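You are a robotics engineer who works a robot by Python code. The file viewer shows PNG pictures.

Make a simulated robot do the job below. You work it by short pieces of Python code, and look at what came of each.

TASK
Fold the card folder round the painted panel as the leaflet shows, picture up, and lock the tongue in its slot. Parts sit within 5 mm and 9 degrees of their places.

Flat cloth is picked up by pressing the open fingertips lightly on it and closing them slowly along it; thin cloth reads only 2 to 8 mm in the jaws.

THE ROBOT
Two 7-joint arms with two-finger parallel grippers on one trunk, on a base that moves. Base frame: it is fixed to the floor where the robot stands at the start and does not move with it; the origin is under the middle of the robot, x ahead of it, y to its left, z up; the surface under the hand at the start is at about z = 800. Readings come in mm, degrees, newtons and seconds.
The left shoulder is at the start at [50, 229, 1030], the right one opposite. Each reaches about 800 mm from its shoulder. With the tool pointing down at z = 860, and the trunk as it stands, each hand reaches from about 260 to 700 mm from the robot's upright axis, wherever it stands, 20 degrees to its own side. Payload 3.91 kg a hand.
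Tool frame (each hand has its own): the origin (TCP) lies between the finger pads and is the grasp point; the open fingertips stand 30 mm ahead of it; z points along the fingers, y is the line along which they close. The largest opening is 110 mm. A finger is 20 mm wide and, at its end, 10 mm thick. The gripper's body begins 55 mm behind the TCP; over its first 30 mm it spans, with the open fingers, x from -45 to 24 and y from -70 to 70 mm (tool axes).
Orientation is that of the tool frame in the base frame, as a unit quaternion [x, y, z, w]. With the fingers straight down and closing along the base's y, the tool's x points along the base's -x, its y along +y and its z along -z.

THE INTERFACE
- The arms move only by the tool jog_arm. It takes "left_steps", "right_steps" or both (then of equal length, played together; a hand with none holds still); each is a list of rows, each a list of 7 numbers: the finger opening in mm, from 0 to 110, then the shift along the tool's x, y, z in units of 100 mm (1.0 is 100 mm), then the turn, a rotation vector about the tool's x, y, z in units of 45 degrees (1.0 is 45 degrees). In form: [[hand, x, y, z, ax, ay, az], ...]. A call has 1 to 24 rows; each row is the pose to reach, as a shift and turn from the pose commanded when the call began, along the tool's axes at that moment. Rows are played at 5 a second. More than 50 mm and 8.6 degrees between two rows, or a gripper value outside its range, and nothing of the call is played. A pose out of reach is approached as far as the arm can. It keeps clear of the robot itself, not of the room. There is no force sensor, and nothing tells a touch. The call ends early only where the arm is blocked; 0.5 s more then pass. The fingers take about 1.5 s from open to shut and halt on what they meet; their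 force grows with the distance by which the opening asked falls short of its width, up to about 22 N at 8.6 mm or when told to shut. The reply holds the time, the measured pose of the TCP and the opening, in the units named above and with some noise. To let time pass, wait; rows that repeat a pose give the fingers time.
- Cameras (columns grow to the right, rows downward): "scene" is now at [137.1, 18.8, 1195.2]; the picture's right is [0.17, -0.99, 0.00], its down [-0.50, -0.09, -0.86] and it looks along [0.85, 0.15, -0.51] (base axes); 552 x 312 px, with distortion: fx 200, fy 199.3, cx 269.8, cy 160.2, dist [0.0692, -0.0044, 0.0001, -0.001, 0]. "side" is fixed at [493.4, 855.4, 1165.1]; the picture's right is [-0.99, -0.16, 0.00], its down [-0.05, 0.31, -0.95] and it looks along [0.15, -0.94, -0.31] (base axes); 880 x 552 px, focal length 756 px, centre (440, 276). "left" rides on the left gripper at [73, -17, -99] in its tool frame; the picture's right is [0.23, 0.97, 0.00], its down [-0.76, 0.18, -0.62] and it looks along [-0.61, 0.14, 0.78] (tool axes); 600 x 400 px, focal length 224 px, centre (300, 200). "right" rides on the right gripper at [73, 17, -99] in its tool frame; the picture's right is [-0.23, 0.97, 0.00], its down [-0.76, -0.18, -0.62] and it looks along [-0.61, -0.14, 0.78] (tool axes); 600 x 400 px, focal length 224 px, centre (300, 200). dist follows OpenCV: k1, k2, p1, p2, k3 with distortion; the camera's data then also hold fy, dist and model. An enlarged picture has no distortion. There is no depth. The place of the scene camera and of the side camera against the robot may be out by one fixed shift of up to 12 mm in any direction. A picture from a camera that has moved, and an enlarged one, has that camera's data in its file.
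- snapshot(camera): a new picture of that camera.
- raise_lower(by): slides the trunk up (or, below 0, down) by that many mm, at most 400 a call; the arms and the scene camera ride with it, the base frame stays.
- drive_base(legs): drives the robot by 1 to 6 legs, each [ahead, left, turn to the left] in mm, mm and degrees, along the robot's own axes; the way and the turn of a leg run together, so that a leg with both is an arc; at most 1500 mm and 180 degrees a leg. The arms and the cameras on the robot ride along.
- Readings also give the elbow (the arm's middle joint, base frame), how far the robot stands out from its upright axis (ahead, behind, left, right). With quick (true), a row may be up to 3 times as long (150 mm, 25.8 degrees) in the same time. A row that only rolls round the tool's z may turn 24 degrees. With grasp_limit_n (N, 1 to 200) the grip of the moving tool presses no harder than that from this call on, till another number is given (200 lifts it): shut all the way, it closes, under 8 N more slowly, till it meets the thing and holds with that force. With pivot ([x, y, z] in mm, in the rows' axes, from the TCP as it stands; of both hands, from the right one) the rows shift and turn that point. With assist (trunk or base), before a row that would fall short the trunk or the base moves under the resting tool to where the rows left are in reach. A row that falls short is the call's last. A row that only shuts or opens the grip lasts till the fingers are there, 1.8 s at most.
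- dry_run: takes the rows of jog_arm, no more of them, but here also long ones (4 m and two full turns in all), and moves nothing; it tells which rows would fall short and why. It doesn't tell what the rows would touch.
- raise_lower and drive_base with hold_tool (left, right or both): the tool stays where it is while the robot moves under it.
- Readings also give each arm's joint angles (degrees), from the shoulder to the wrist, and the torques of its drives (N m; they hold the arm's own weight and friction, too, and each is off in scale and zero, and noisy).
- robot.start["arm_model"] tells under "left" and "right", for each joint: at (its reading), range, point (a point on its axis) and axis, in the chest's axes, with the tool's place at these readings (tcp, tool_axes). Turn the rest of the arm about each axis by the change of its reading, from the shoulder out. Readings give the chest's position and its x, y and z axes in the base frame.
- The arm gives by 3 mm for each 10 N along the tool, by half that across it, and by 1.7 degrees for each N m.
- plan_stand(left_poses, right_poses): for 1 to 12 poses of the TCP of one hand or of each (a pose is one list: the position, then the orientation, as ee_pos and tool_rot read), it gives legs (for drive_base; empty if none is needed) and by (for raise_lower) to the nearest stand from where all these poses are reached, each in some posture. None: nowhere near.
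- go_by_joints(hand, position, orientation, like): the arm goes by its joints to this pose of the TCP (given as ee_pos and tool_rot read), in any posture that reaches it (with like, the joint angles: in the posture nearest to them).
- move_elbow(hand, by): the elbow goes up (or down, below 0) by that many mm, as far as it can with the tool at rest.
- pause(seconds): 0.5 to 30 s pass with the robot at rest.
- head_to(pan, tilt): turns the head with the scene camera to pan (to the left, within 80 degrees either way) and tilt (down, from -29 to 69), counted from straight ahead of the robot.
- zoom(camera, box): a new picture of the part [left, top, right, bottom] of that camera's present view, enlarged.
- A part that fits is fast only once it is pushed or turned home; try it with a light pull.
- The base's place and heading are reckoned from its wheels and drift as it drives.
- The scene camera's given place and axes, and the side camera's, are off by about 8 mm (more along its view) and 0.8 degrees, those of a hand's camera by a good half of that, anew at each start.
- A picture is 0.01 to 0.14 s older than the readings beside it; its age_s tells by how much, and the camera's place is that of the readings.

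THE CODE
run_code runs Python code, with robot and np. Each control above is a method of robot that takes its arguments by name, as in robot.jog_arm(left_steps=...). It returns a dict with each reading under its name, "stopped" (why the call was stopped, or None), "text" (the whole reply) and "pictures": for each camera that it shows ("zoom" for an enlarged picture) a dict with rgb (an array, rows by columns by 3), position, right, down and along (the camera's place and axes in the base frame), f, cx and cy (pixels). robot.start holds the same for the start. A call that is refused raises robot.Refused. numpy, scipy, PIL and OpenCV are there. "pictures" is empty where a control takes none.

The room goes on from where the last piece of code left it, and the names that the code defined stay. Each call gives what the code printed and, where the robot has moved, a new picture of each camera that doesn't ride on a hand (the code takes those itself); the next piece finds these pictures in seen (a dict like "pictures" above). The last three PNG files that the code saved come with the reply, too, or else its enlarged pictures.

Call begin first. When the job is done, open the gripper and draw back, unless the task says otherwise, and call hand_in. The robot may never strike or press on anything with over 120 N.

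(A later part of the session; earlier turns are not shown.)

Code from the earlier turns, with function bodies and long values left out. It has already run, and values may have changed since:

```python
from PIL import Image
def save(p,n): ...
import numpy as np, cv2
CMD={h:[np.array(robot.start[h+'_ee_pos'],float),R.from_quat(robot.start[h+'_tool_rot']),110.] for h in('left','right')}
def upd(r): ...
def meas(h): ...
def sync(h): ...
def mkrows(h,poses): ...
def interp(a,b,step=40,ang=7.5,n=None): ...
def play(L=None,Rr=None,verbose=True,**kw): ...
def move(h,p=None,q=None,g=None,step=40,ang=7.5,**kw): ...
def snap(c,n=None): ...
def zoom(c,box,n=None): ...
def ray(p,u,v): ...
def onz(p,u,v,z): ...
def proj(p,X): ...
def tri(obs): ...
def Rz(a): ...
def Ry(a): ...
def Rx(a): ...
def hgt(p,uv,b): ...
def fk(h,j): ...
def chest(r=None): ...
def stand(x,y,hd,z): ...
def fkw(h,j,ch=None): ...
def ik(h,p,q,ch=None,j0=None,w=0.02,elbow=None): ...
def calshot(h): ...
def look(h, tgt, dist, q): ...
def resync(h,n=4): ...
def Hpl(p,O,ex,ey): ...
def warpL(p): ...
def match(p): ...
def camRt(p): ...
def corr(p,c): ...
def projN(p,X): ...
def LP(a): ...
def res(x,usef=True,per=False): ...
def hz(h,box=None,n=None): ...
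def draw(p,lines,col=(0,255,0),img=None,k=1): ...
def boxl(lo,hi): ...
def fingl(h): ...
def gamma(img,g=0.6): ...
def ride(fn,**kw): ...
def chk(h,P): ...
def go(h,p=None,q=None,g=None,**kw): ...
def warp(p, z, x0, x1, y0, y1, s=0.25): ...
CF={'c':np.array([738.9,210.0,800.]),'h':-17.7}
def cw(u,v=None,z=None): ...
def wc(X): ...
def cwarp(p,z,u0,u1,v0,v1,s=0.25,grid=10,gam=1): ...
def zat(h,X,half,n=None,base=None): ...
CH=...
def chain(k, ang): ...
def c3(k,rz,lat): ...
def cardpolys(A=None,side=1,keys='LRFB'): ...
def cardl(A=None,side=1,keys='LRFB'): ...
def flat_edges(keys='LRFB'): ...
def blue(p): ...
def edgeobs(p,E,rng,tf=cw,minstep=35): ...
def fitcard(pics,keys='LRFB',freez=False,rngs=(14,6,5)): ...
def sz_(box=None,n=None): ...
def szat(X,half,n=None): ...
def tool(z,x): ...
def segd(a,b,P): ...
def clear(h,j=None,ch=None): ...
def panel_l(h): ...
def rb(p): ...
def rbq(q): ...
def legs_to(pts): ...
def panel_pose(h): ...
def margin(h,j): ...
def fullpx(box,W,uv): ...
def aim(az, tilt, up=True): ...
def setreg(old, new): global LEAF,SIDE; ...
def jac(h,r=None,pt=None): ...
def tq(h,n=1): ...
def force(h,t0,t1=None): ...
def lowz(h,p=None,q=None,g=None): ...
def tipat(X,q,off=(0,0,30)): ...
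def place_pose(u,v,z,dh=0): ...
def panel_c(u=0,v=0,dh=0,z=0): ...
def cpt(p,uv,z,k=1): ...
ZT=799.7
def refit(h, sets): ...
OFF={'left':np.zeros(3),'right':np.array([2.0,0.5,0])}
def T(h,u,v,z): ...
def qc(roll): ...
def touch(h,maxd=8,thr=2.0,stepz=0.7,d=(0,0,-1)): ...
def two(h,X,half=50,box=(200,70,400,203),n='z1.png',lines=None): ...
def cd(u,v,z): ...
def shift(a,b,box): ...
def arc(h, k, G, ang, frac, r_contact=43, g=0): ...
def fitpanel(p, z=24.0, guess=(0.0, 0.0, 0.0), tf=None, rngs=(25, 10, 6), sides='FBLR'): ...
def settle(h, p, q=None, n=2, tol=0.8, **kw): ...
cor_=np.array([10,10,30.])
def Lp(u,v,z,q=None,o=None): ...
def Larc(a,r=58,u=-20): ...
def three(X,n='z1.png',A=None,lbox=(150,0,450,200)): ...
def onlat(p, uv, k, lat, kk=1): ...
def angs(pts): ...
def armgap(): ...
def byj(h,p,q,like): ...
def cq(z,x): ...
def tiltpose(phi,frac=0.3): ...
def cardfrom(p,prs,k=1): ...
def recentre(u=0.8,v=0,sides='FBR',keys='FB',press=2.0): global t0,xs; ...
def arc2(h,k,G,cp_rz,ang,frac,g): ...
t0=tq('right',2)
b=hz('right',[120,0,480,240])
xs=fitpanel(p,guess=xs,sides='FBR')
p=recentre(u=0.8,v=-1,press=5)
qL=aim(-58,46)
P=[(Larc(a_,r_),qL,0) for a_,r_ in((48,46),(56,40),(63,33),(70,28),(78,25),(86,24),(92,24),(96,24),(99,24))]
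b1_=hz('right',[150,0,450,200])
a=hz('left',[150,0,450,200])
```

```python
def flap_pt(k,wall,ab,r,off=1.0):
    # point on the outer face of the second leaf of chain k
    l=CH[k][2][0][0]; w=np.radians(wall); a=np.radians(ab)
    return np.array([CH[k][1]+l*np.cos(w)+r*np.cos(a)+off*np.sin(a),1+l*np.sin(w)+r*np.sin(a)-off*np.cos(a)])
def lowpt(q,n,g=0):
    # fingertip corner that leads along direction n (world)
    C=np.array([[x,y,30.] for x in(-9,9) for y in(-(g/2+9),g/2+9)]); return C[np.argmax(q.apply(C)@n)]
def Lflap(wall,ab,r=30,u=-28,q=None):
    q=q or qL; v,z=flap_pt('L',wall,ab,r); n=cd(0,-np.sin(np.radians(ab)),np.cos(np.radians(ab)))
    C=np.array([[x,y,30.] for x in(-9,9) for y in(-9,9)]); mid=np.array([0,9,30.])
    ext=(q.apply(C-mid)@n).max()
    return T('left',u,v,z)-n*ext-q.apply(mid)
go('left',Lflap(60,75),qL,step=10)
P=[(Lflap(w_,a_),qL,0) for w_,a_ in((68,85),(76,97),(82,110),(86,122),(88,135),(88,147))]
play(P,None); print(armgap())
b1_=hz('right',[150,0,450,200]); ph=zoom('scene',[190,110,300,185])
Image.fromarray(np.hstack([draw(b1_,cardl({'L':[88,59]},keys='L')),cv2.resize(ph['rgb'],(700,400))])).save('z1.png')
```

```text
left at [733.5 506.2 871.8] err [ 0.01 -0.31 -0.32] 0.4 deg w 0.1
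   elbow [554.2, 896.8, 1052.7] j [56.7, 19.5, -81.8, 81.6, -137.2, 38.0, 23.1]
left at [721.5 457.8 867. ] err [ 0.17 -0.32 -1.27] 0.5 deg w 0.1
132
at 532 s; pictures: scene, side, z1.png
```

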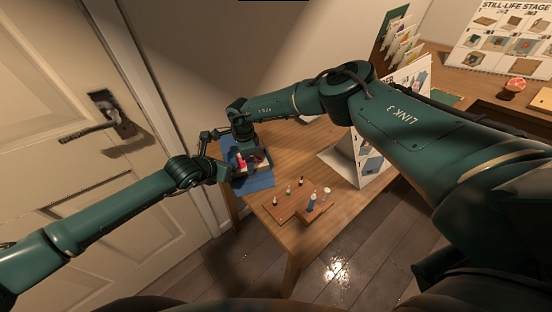

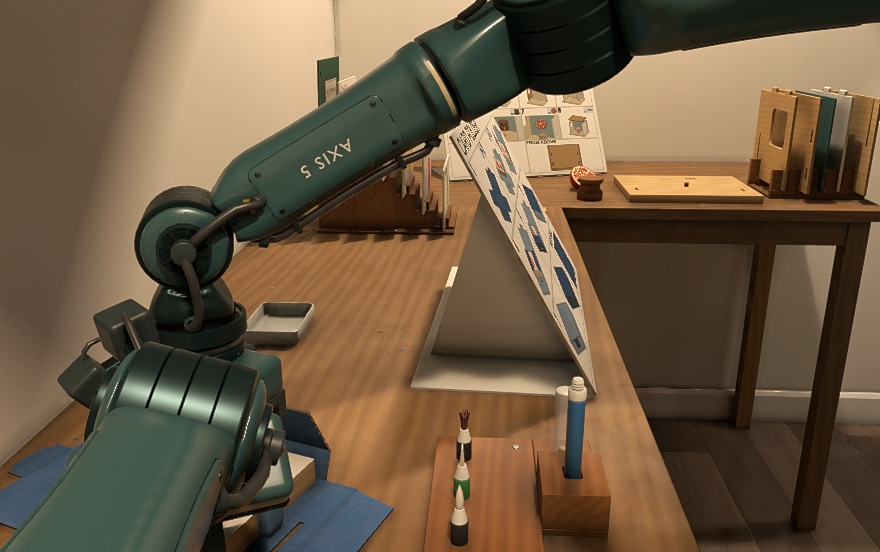

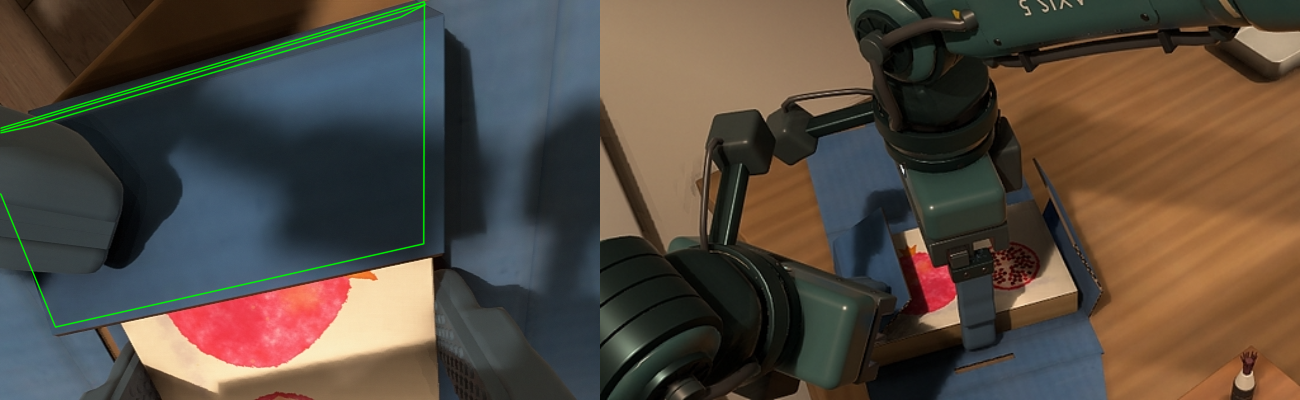

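```python
play([(Lflap(w_,a_),qL,0) for w_,a_ in((88,157),(87,166),(86,175),(85,181))],None)
tl=tq('left',2)
for i in range(4):
    move('left',CMD['left'][0]+[0,0,-1],verbose=False); F=force('left',tl,tq('left',2)); print(lowz('left')-ZT,F)
    if F[2]>2: break
b1_=hz('right',[150,0,450,200])
play([(Lflap(w_,a_),qL,0) for w_,a_ in((83,170),(78,150),(73,130),(66,110),(60,95))],None)
go('left',CMD['left'][0]+cd(-25,35,10),step=10); upd(robot.pause(seconds=0.5))
a=hz('left',[150,0,450,200])
Image.fromarray(np.hstack([draw(b1_,cardl({'L':[85,99]},keys='L')),draw(a,cardl({'L':[67,65],'R':[68,43]}))])).save('z1.png')
```

```text
left at [718.9 452.9 856.6] err [-1.03  0.38  0.91] 0.4 deg w 0.1
27.254415116160317 [-1.56 -0.92  0.44]
27.231325413263335 [-1.01 -1.87 -0.59]
27.169427157220525 [-1.49 -1.07  1.67]
27.097161273162328 [-1.66 -0.67  3.46]
left at [731.4 494.  875.6] err [ 0.9  -0.61  0.38] 0.3 deg w 0.1
left at [714.5 534.5 885.2] err [-0.28 -0.15 -0.02] 0.3 deg w 0.1
   elbow [548.2, 933.8, 1057.9] j [55.4, 25.9, -80.7, 91.4, -139.8, 40.8, 26.0]
at 541 s; pictures: scene, side, z1.png
```

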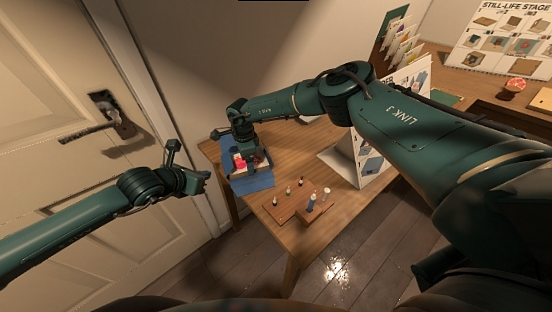

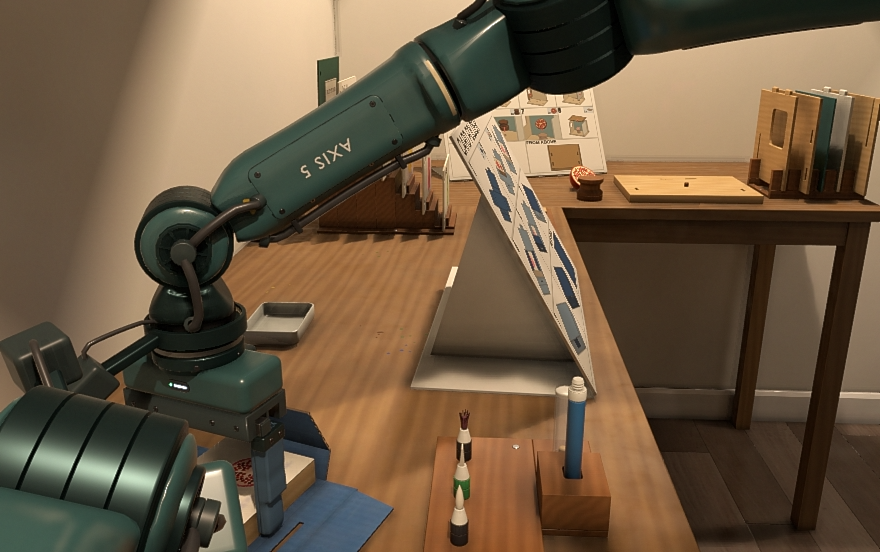

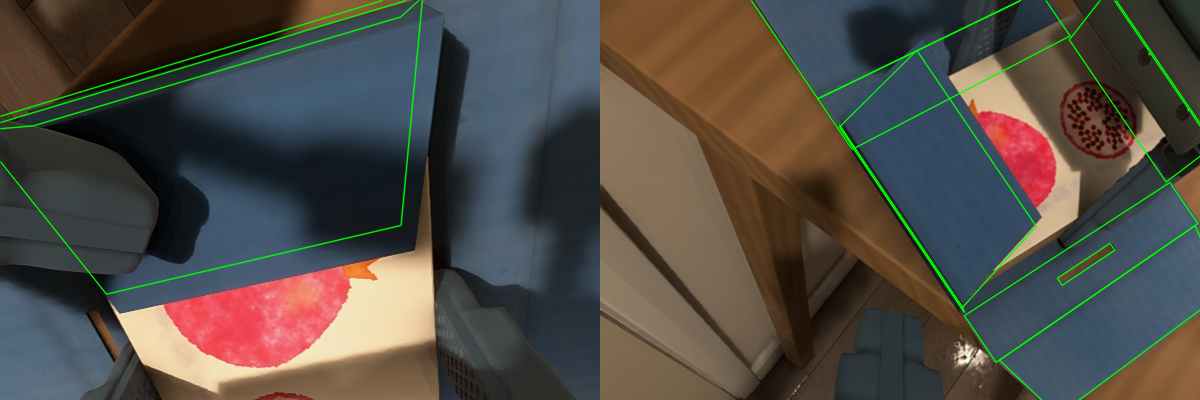

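```python
move('right',CMD['right'][0]+[0,0,2.5]); move('right',g=106)
go('right',CMD['right'][0]+cd(0,0,75),step=15)
go('right',T('right',15,-50,150),qc(-135),g=110); go('right',T('right',28,-40,140),qc(-180)); upd(robot.pause(seconds=0.5))
b=hz('right',[120,0,480,240]); keep=dict(CF); fitcard([b],keys='FB',rngs=(10,6,5)); print('right sees',CF['c']-keep['c'],CF['h']-keep['h']); CFr=dict(CF); CF.update(keep)
go('left',T('left',-50,130,130),qL); upd(robot.pause(seconds=0.5))
a=hz('left',[120,0,480,240]); fitcard([a],keys='FB',rngs=(10,6,5)); OFF['right']=CFr['c']-CF['c']; print(OFF)
Image.fromarray(np.hstack([draw(x,cardl({'L':[69,67],'R':[68,43]}),k=1.5) for x in(a,b)])).save('z1.png')
```

```text
right at [740.7 376.3 836. ] err [-2.92 -1.13  0.16] 0.0 deg w 89.2
right at [741.8 377.3 835.1] err [-1.82 -0.13 -0.74] 0.0 deg w 106.1
right at [743.  376.3 912.1] err [-0.62 -1.13  1.26] 0.2 deg w 106.1
   elbow [489.9, 264.8, 1215.7] j [91.6, 20.5, -118.2, 61.4, -74.6, 66.8, -48.4]
right at [742.6 324.2 950.1] err [-1.66 -0.98  0.4 ] 0.2 deg w 110.1
   elbow [471.2, 242.1, 1246.0] j [98.0, 25.4, -122.5, 62.2, -68.7, 68.3, -10.1]
right at [757.4 331.8 941. ] err [-1.9   0.09  1.3 ] 0.3 deg w 110.1
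   elbow [485.4, 265.0, 1237.5] j [96.4, 21.0, -124.6, 55.6, -65.1, 67.6, 31.7]
card [740.   378.14 799.7 ] -14.91 n 83 med 0.2239764098121516
right sees [0.62 1.31 0.  ] -0.8151653150114111
left at [723.8 514.5 931.2] err [ 1.24 -0.59  1.5 ] 0.2 deg w 0.1
   elbow [561.7, 915.3, 1075.5] j [60.8, 23.6, -79.7, 92.3, -135.4, 45.9, 26.4]
card [738.18 375.31 799.7 ] -14.83 n 107 med 0.30403074595231244
{'left': array([0., 0., 0.]), 'right': array([1.82, 2.82, 0.  ])}
at 548 s; pictures: scene, side, z1.png
```

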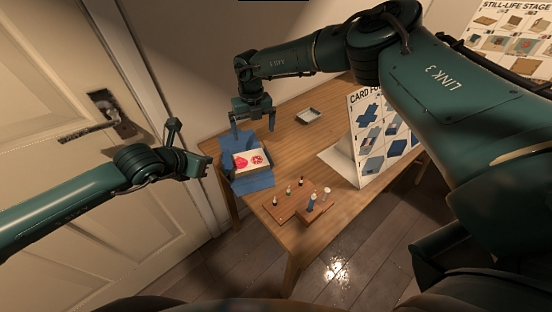

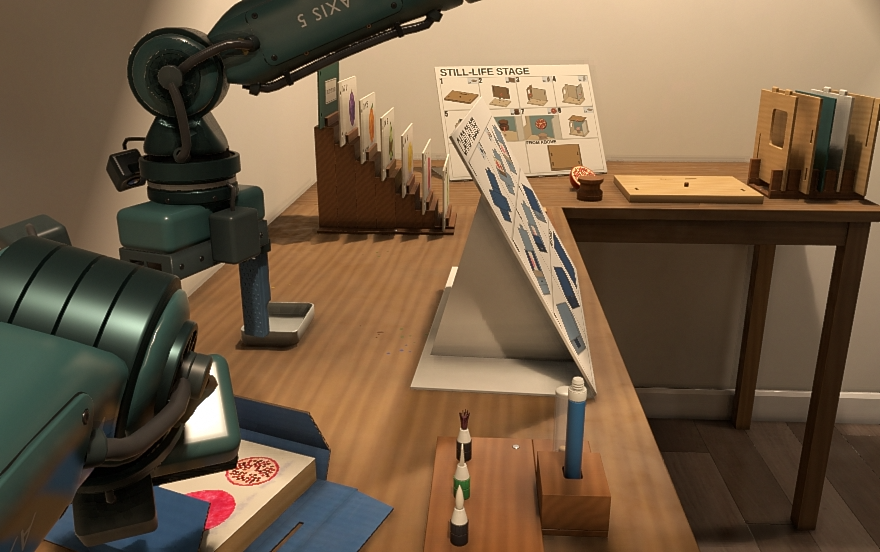

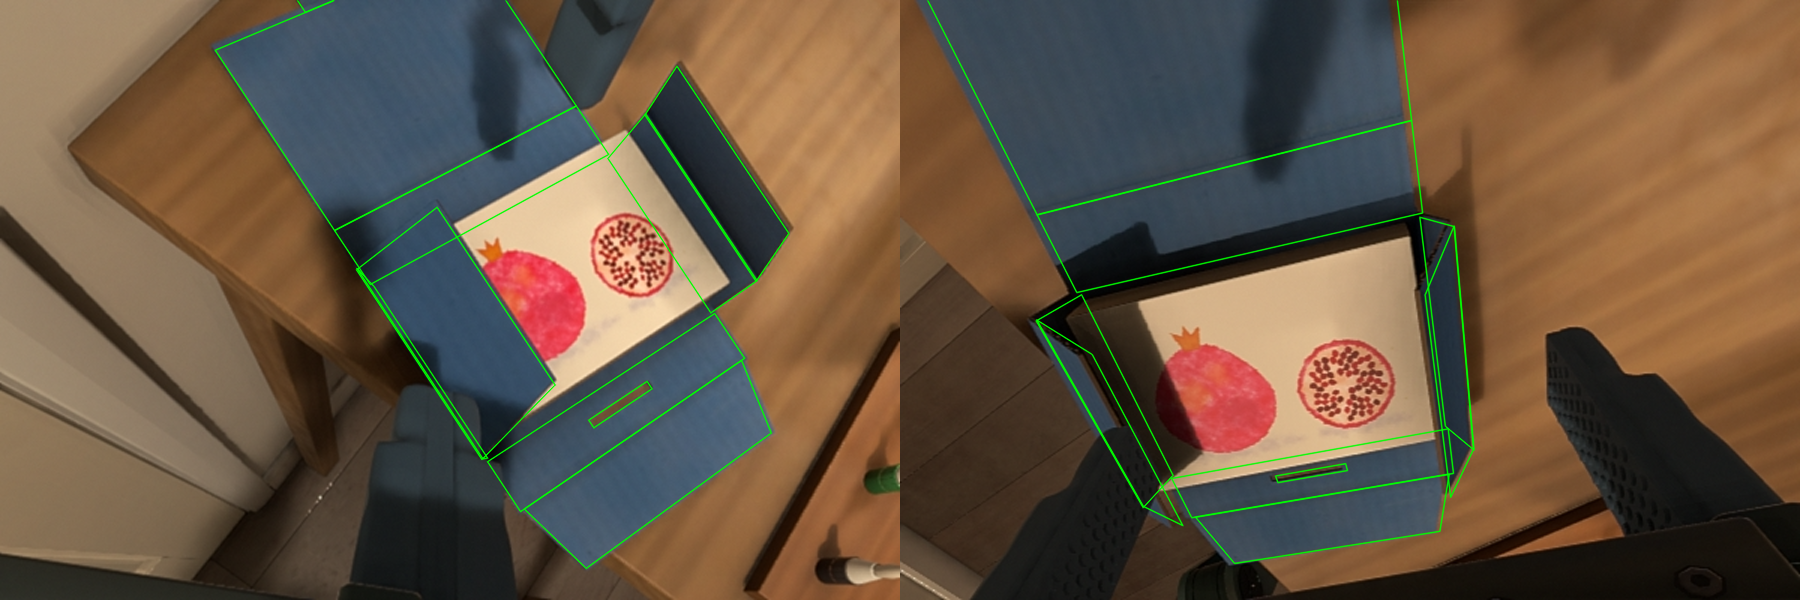

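```python
go('left',Lflap(66,120,u=-30)+cd(0,8,3),qL,step=15)
tl=tq('left',3)
play([(Lflap(w_,a_,u=-30),qL,0) for w_,a_ in((69,134),(75,146),(80,157),(84,166),(86,175),(86,181))],None); print('flap force',force('left',tl,tq('left',3)))
move('left',CMD['left'][0]+[0,0,-4.5]); print(force('left',tl,tq('left',3)))
def Rflap(wall,ab,g,r=33,u=28):
    v,z=flap_pt('R',wall,ab,r)
    return (T('right',u,-v+g/2,z+30),qc(-180),g)
p_,q_,g_=Rflap(64,100,110); go('right',p_+[0,0,30],q_,g_); go('right',p_,q_,g_,step=10); print(armgap())
t0=tq('right',3)
play(None,[Rflap(*x) for x in((68,111,110),(74,122,107),(80,134,103),(84,146,99),(86,157,95),(87,166,92))]); print(armgap())
b=hz('right',[120,20,480,260]); ph=zoom('scene',[190,110,300,185])
Image.fromarray(np.hstack([b['rgb'],cv2.resize(ph['rgb'],(700,400))])).save('z1.png')
```

```text
left at [726.5 482.8 875.6] err [ 0.57 -0.84 -0.32] 0.3 deg w 0.1
   elbow [549.6, 879.4, 1050.7] j [56.6, 15.9, -81.2, 80.2, -139.3, 39.8, 24.8]
left at [718.7 451.3 854.7] err [ 1.35  0.04 -1.03] 0.5 deg w 0.1
flap force [-0.85  2.56  3.53]
left at [718.1 451.  854.2] err [ 0.75 -0.26  2.97] 0.6 deg w 0.1
[-1.08  2.79  8.44]
right at [759.5 345.3 920.7] err [-0.63  0.52  3.06] 0.2 deg w 110.1
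   elbow [490.2, 271.9, 1220.5] j [93.7, 18.7, -124.6, 53.6, -65.6, 65.9, 33.3]
right at [759.2 344.5 887.8] err [-0.93 -0.28  0.16] 0.3 deg w 110.1
   elbow [492.7, 277.1, 1204.1] j [89.7, 17.5, -124.7, 50.4, -66.2, 63.6, 32.1]
174
right at [764.9 371.  868. ] err [-2.52 -1.29  1.38] 0.4 deg w 92.1
147
at 560 s; pictures: scene, side, z1.png
```

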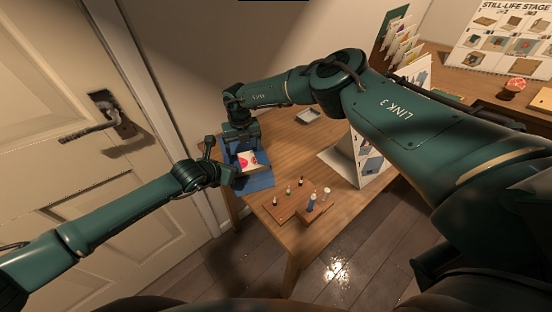

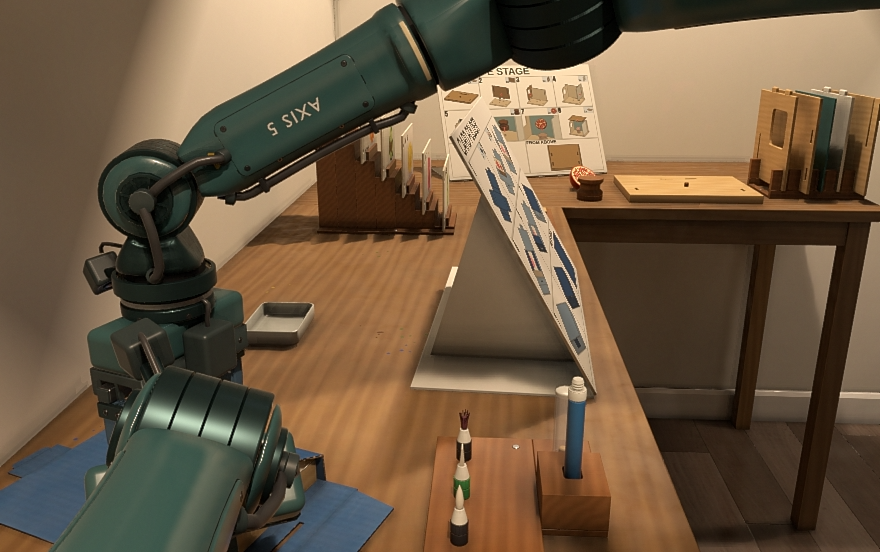

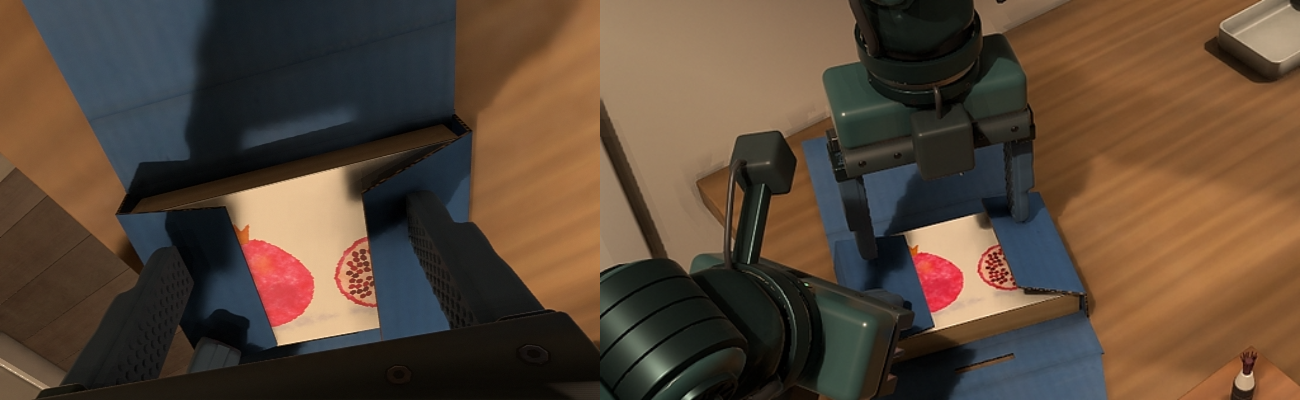

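```python
play(None,[Rflap(*x) for x in((87,173,89),(87,179,88))]); print(force('right',t0,tq('right',3)))
for i in range(6):
    move('right',CMD['right'][0]+[0,0,-1],verbose=False); F=force('right',t0,tq('right',2)); print(lowz('right')-ZT,F)
    if F[2]>9: break
go('left',CMD['left'][0]+cd(-5,5,20),step=6)
go('left',T('left',-120,130,90),qL)
qF=aim(-50,55)
print(cw(-120,63.5,0),cw(-108,55,0),'table end y at x=640:',420+(640-366)*0.1)
go('left',tipat(T('left',-140,100,-12),qF,(10,0,30)),qF,step=20); upd(robot.pause(seconds=0.5))
a=hz('left',[150,0,450,200]); b=hz('right',[120,20,480,260])
Image.fromarray(np.hstack([draw(a,cardl({'L':[88,95],'R':[88,95]})+fingl('left'),k=1.5),cv2.resize(b['rgb'],None,fx=1.5,fy=1.5)])).save('z1.png')
```

```text
right at [765.4 370.8 859.4] err [-1.81 -0.71  0.16] 0.4 deg w 87.8
[0.47 0.44 1.72]
29.59996840638189 [0.3  0.37 1.67]
27.784429036337883 [ 0.33 -0.14  1.1 ]
26.678473862175224 [ 0.8  -0.24  2.3 ]
26.384515519473666 [-0.94 -1.26  3.46]
26.384515519473666 [-0.99 -1.09  3.95]
26.584515519473598 [-1.85 -1.23  6.33]
left at [713.9 457.7 870.4] err [ 0.1   0.33 -0.83] 0.5 deg w 0.1
   elbow [549.1, 855.9, 1048.2] j [55.9, 11.6, -81.9, 77.7, -142.6, 40.4, 27.8]
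left at [654.2 530.6 889.2] err [-1.26 -1.1  -0.5 ] 0.5 deg w 0.1
   elbow [532.8, 943.6, 1040.4] j [51.1, 27.4, -81.0, 103.3, -150.9, 47.9, 36.1]
[638.44 467.42 799.7 ] [647.86 456.13 799.7 ] table end y at x=640: 447.4
Traceback (most recent call last):
  File "code92", line 10, in <module>
    go('left',tipat(T('left',-140,100,-12),qF,(10,0,30)),qF,step=20); upd(robot.pause(seconds=0.5))
    ~~^^^^^^^^^^^^^^^^^^^^^^^^^^^^^^^^^^^^^^^^^^^^^^^^^^^^^^^^^^^^^^
  File "code21", line 17, in go
    if 'every row' not in tx: raise RuntimeError(tx)
                              ^^^^^^^^^^^^^^^^^^^^^^
RuntimeError: left hand would fall short: row 1 (row 1: joint 5 at its end (1 is at the shoulder); short by 58.0 mm and 7.0 degrees; another posture of the arm reaches the last pose; with assist the robot looks for a place from which the rows are in reach)
at 569 s; pictures: scene, side
```

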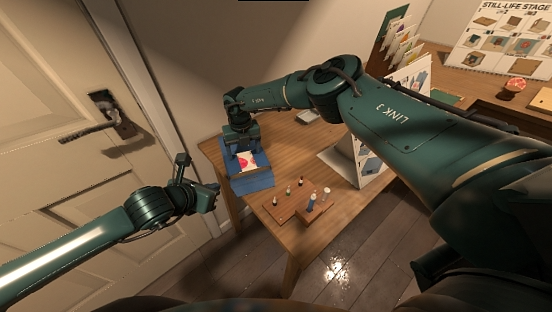

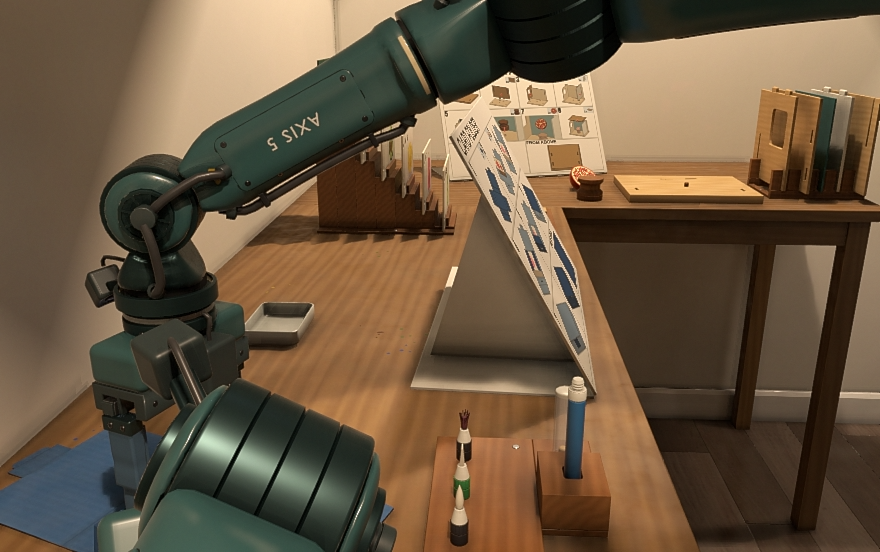

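```python
for az,tl_ in((-58,46),(-65,45),(-70,45),(-60,40),(-70,40)):
    q=aim(az,tl_); print(az,tl_,chk('left',[(tipat(T('left',-130,90,-14),q,(10,0,30)),q,0),(tipat(T('left',-106,58,-14),q,(10,0,30)),q,0)])[:90], ik('left',tipat(T('left',-106,58,-14),q,(10,0,30)),q)[0])
```

```text
-58 46 every row is in reach [  43.02   15.87  -83.48   86.14 -161.23   39.91   37.79]
-65 45 every row is in reach [  47.87   16.99  -87.5    84.47 -149.87   34.88   28.4 ]
-70 45 every row is in reach [  51.36   17.5   -90.95   82.84 -141.1    30.53   20.77]
-60 40 every row is in reach [  47.8    14.51  -85.88   84.88 -150.89   44.18   32.64]
-70 40 every row is in reach [  52.19   15.8   -89.41   82.26 -136.63   37.33   17.15]
at 569 s; pictures: scene, side
```

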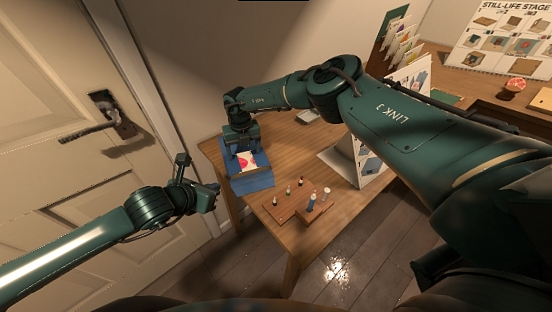

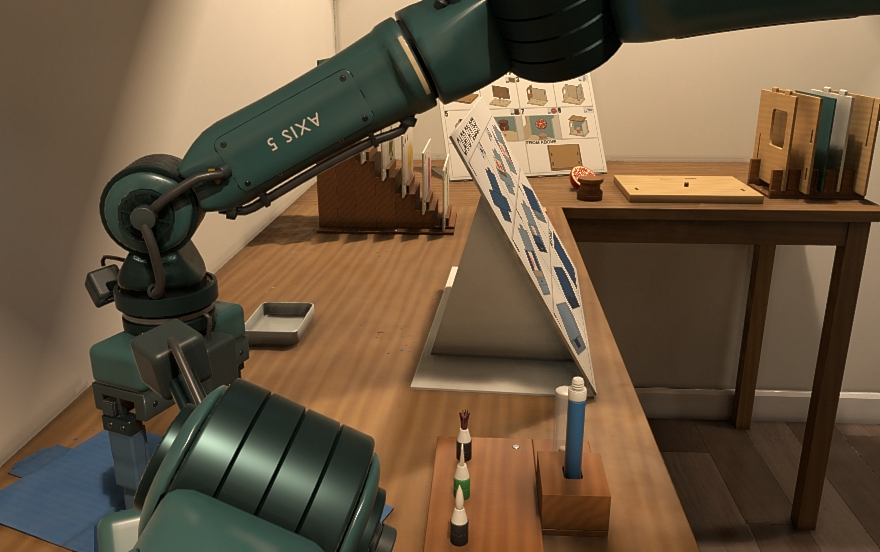

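```python
qF=aim(-70,46)
go('left',tipat(T('left',-125,100,-2),qF,(10,0,30)),qF,step=20); upd(robot.pause(seconds=0.5))
a=hz('left',[200,40,400,173])
Image.fromarray(draw(a,cardl({'L':[88,95],'R':[88,95]})+fingl('left'),k=2)).save('z1.png')
```

```text
left at [634.2 530.3 811.3] err [ 1.01 -0.49 -0.05] 0.2 deg w 0.1
   elbow [525.3, 940.4, 1033.2] j [50.2, 26.7, -90.3, 93.1, -144.2, 30.4, 22.8]
at 571 s; pictures: scene, side, z1.png
```

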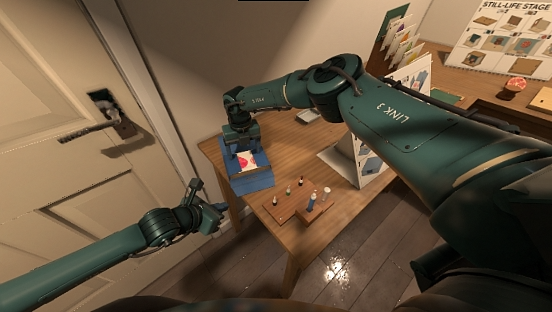

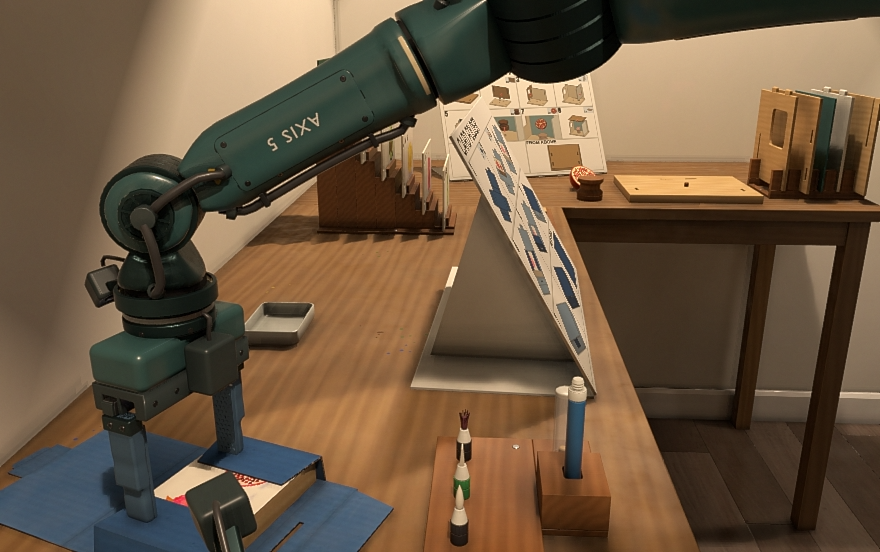

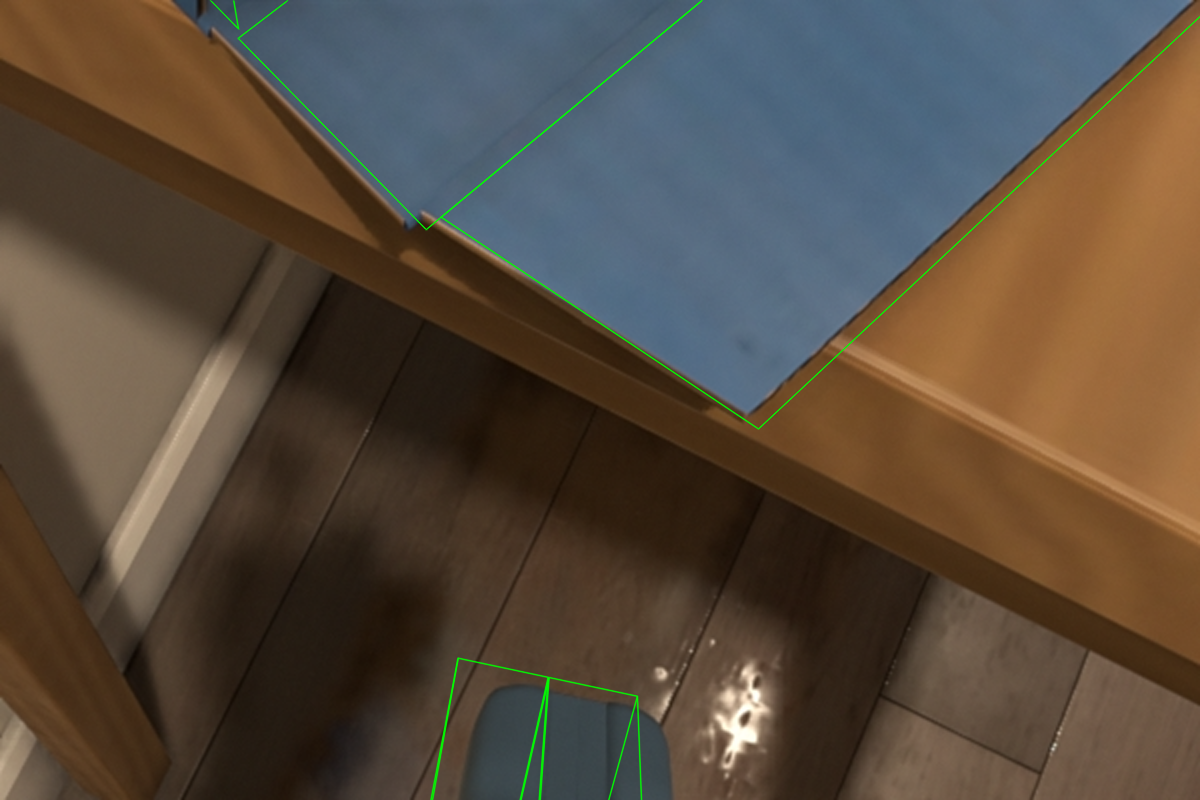

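```python
e1=cpt(a,(835,338),0,2); e2=cpt(a,(1199,522),0,2); cn=cpt(a,(748,413),2,2); h2=cpt(a,(422,212),2,2); print(e1,e2,cn,h2)
te=(e2-e1)/np.linalg.norm(e2-e1); tn=np.array([te[1],-te[0],0]); tn*=np.sign(tn[1]); print(tn,(cn-e1)@tn,(h2-e1)@tn)
# finger top edge, 20 wide, nearly parallel to the table's edge
tipc=np.array([-105,0,0.]); tipc[1]=e1[1]+(5.5-(tipc[0]-e1[0])*tn[0])/tn[1]; print(tipc)
qF=aim(-80,46)
def Fp(u,v,z,q=None): q=q or qF; return tipat(T('left',u,v,z),q,(10,0,30))
go('left',Fp(tipc[0]-8,tipc[1]+22,-16),qF,step=10)
settle('left',Fp(tipc[0],tipc[1],-16),step=5)
a0=hz('left',[200,60,400,193])
r0=-51.15-tipc[0]
P=[(Fp(-51.15-r0*np.cos(np.radians(t)),tipc[1]-max(0,t-5)*0.5,r0*np.sin(np.radians(t))-1),qF,0) for t in(-8,-2,4,10,16,22)]
play(P,None)
a1=hz('left',[200,60,400,193]); ph=zoom('scene',[190,130,300,205])
Image.fromarray(np.hstack([a0['rgb'],a1['rgb'],cv2.resize(ph['rgb'],(700,400))])).save('z1.png')
```

```text
[-118.43   47.25    0.  ] [-163.89   29.49    0.  ] [-118.33   63.05    2.  ] [-78.16  74.19   2.  ]
[-0.36  0.93  0.  ] 14.68085955620173 10.444148881691985
[-105.    58.4    0. ]
left at [647.2 509.2 795.7] err [ 2.62 -0.86 -1.65] 0.5 deg w 0.1
   elbow [561.0, 901.1, 1070.7] j [61.8, 20.4, -105.1, 81.4, -117.0, 16.8, 2.3]
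left settled [-0.92 -1.26 -0.55]
left at [649.  479.  831.2] err [ 0.71  1.48 -1.32] 0.2 deg w 0.1
at 577 s; pictures: scene, side, z1.png
```

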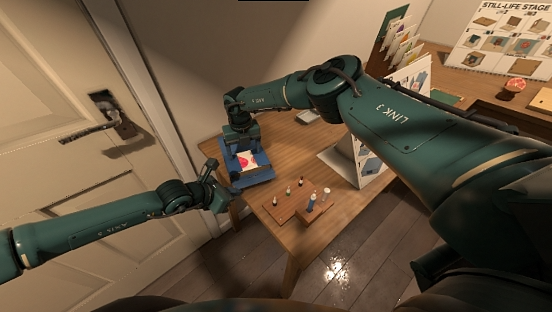

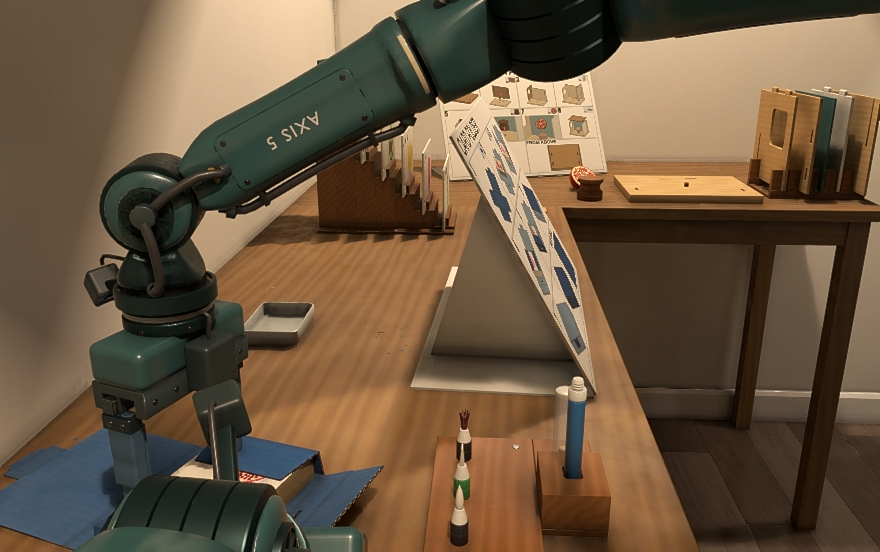

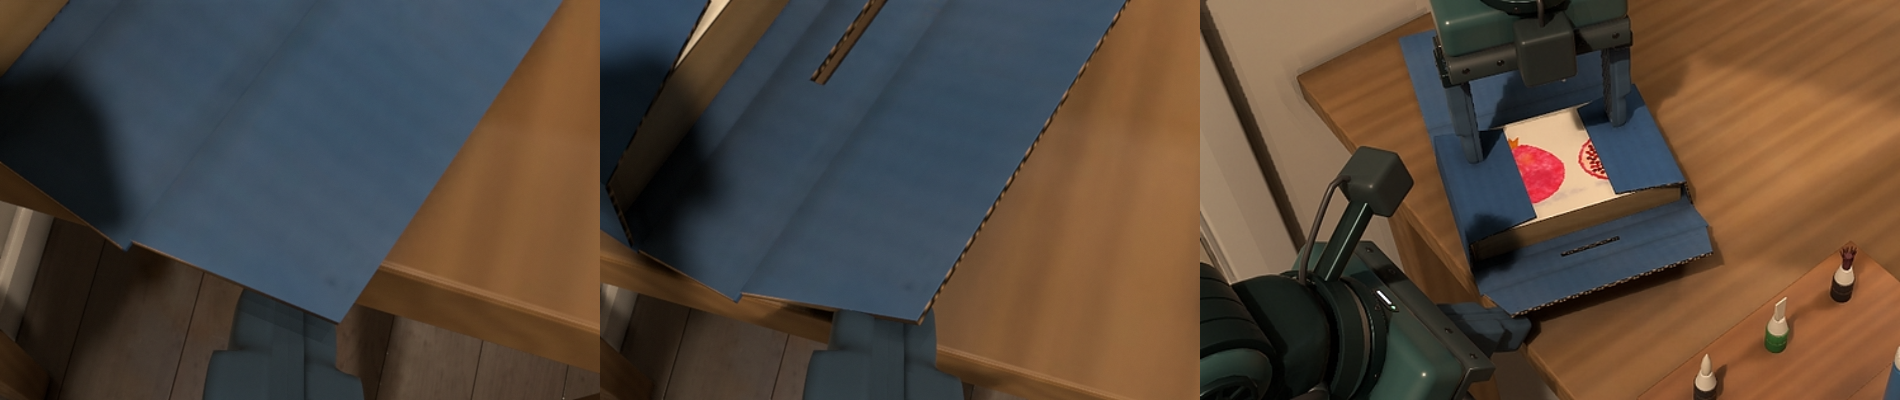

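```python
def Fflap(wall,ab,r,v,q,h='left',g=0):
    d,z=flap_pt('F',wall,ab,r); n=cd(np.sin(np.radians(ab)),0,np.cos(np.radians(ab)))
    C=np.array([[x,y,30.] for x in(-9,9) for y in(-9,9)]); w=q.apply(C)@n; wt=np.exp((w-w.max())/1.5); mid=(wt@C)/wt.sum()
    return T(h,-d,v,z)-n*(w.max()-q.apply(mid)@n)-q.apply(mid)
print(wc(CMD['left'][0]),wc(Fflap(30,38,15,53,qF)))
P=[]
for w_,a_,r_,v_,az in((32,40,15,52,-78),(40,48,14,50,-74),(48,56,12,48,-70),(56,64,9,46,-66),(64,72,6,44,-62),(72,80,3,42,-60),(80,86,0,41,-58),(86,90,-3,40,-58)):
    q=aim(az,45); P.append((Fflap(w_,a_,r_,v_,q),q,0))
print(chk('left',P)); play(P,None); qF=aim(-58,45)
tl=tq('left',2)
a1=hz('left',[150,20,450,220]); b=hz('right',[120,20,480,260]); ph=zoom('scene',[190,130,300,205])
Image.fromarray(np.hstack([draw(a1,cardl({'F':[86,10]},keys='F')),b['rgb'],cv2.resize(ph['rgb'],(700,400))])).save('z1.png')
```

```text
[-113.06   75.79   32.82] [-108.29   74.49   38.15]
every row is in reach
left at [672.2 446.3 842.7] err [-1.63 -0.15  1.49] 0.1 deg w 0.1
at 579 s; pictures: scene, side, z1.png
```

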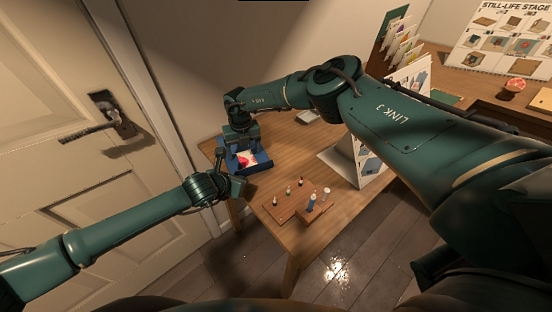

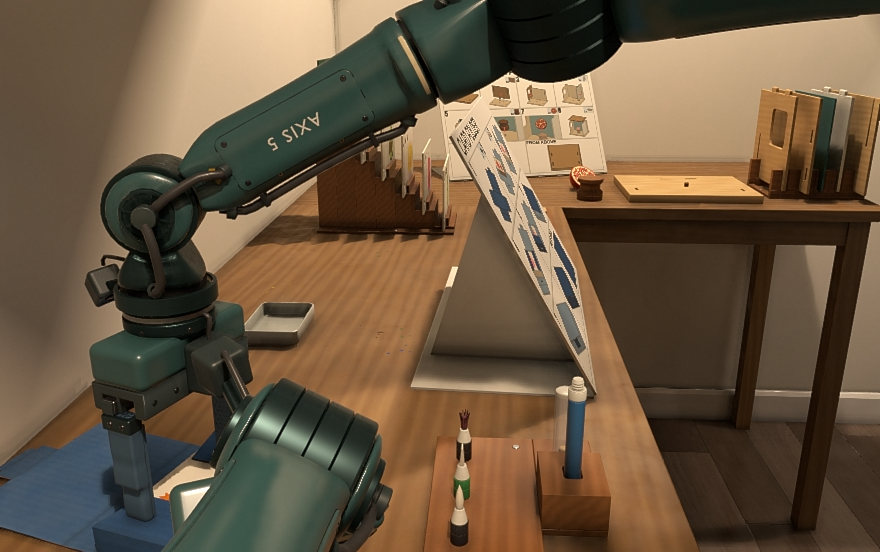

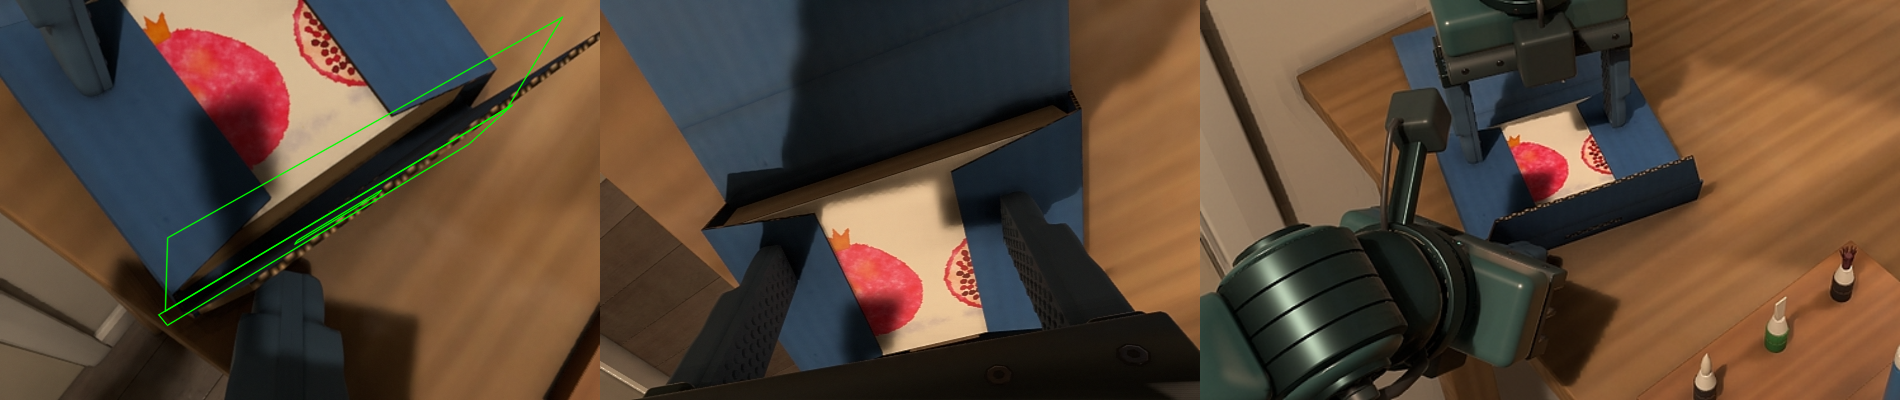

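```python
p=sz_([0,370,290,552]); keep=dict(CF)
a=hz('left',[100,0,460,240]); b=hz('right',[120,0,480,240])
A={'L':[88,95],'R':[88,95],'F':[80,5]}
Image.fromarray(np.hstack([cv2.resize(draw(p,cardl(A)),(956,600)),draw(a,cardl(A),k=1.5)])).save('z1.png')
Image.fromarray(draw(b,cardl(A),k=1.5)).save('z2.png'); print(force('right',t0,tq('right',2)))
```

```text
[ 1.31 -0.36  5.78]
at 580 s; pictures: scene, side, z1.png, z2.png
```

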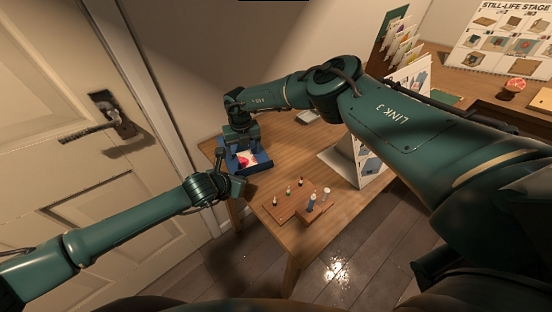

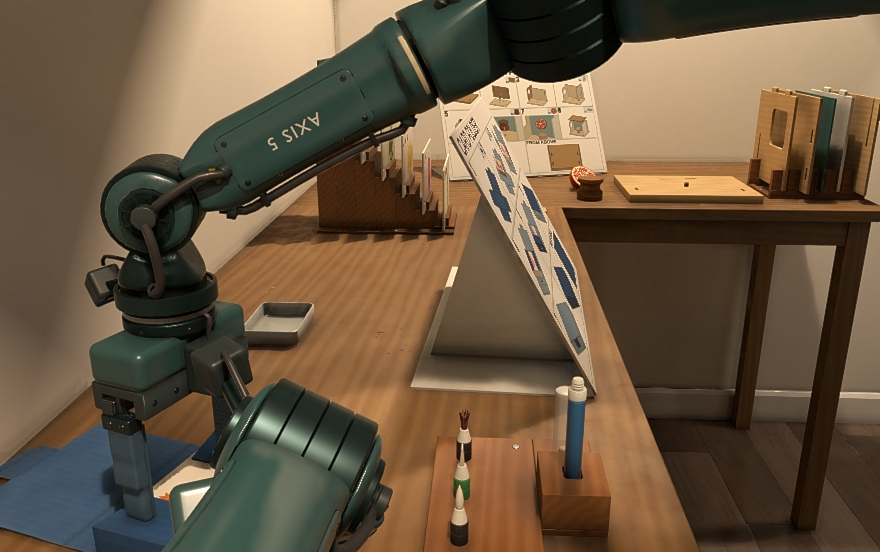

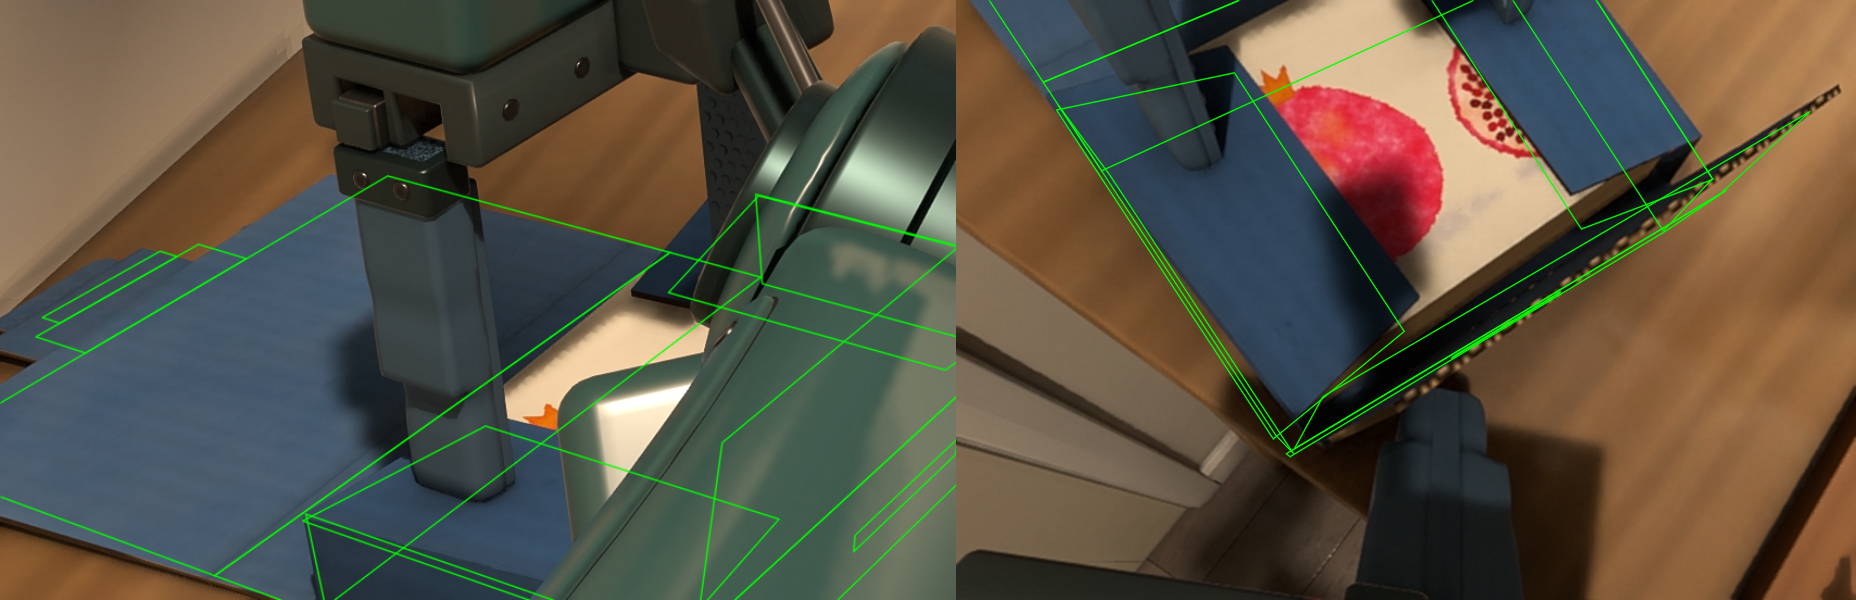

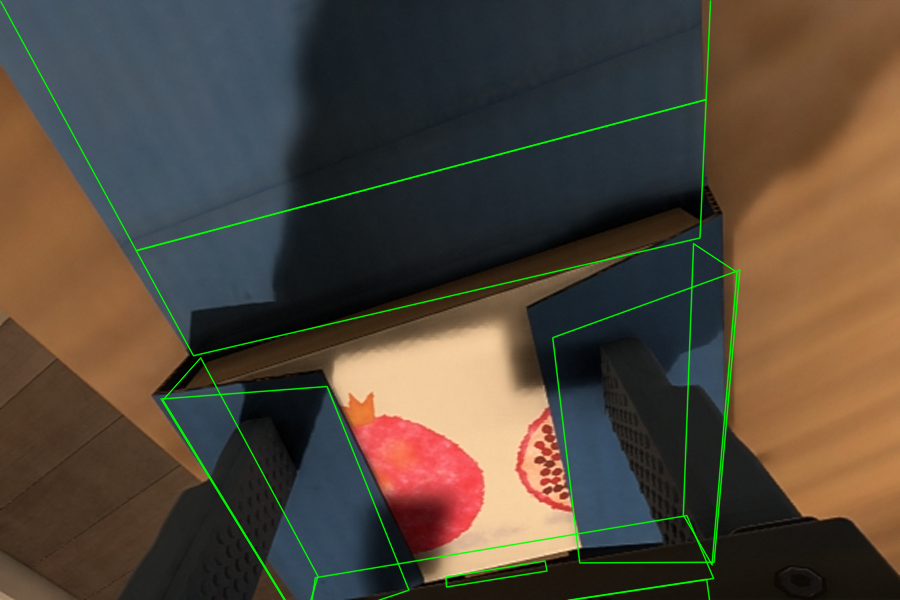

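```python
move('left',CMD['left'][0]+cd(-14,0,-3),step=4); upd(robot.pause(seconds=0.5))
b=hz('right',[120,0,480,240]); b['position']=b['position']-OFF['right']
bb=b
cardfrom(bb,[((82.45,-75.3,2),(701,24)),((49.7,76,29),(153,394)),((49.7,-76,29),(722,213)),((42,30,26),(322,371)),((42,-30,26),(527,307))],k=1.5)
p=sz_([0,370,290,552]); a=hz('left',[100,0,460,240])
fitcard([p,bb],keys='B',rngs=(12,8,5))
print('tongue corners',cw(212.4,15,0),cw(212.4,-15,0))
A={'L':[88,95],'R':[88,95],'F':[55,8]}
Image.fromarray(np.hstack([cv2.resize(draw(p,cardl(A)),(637,400)),draw(a,cardl(A)),draw(bb,cardl(A))])).save('z1.png')
```

```text
left at [659.1 450.5 839. ] err [-1.19  0.47  0.79] 0.1 deg w 0.1
card {'c': array([743.86, 368.88, 799.7 ]), 'h': np.float64(-10.479683285405363)} [-9.88  5.05 -4.31  1.65 10.26 -1.25 -3.75 -0.89  6.82 -3.01]
card [747.95 369.04 799.7 ] -11.46 n 73 med 0.7730680313519005
tongue corners [959.09 341.52 799.7 ] [953.13 312.12 799.7 ]
at 582 s; pictures: scene, side, z1.png
```

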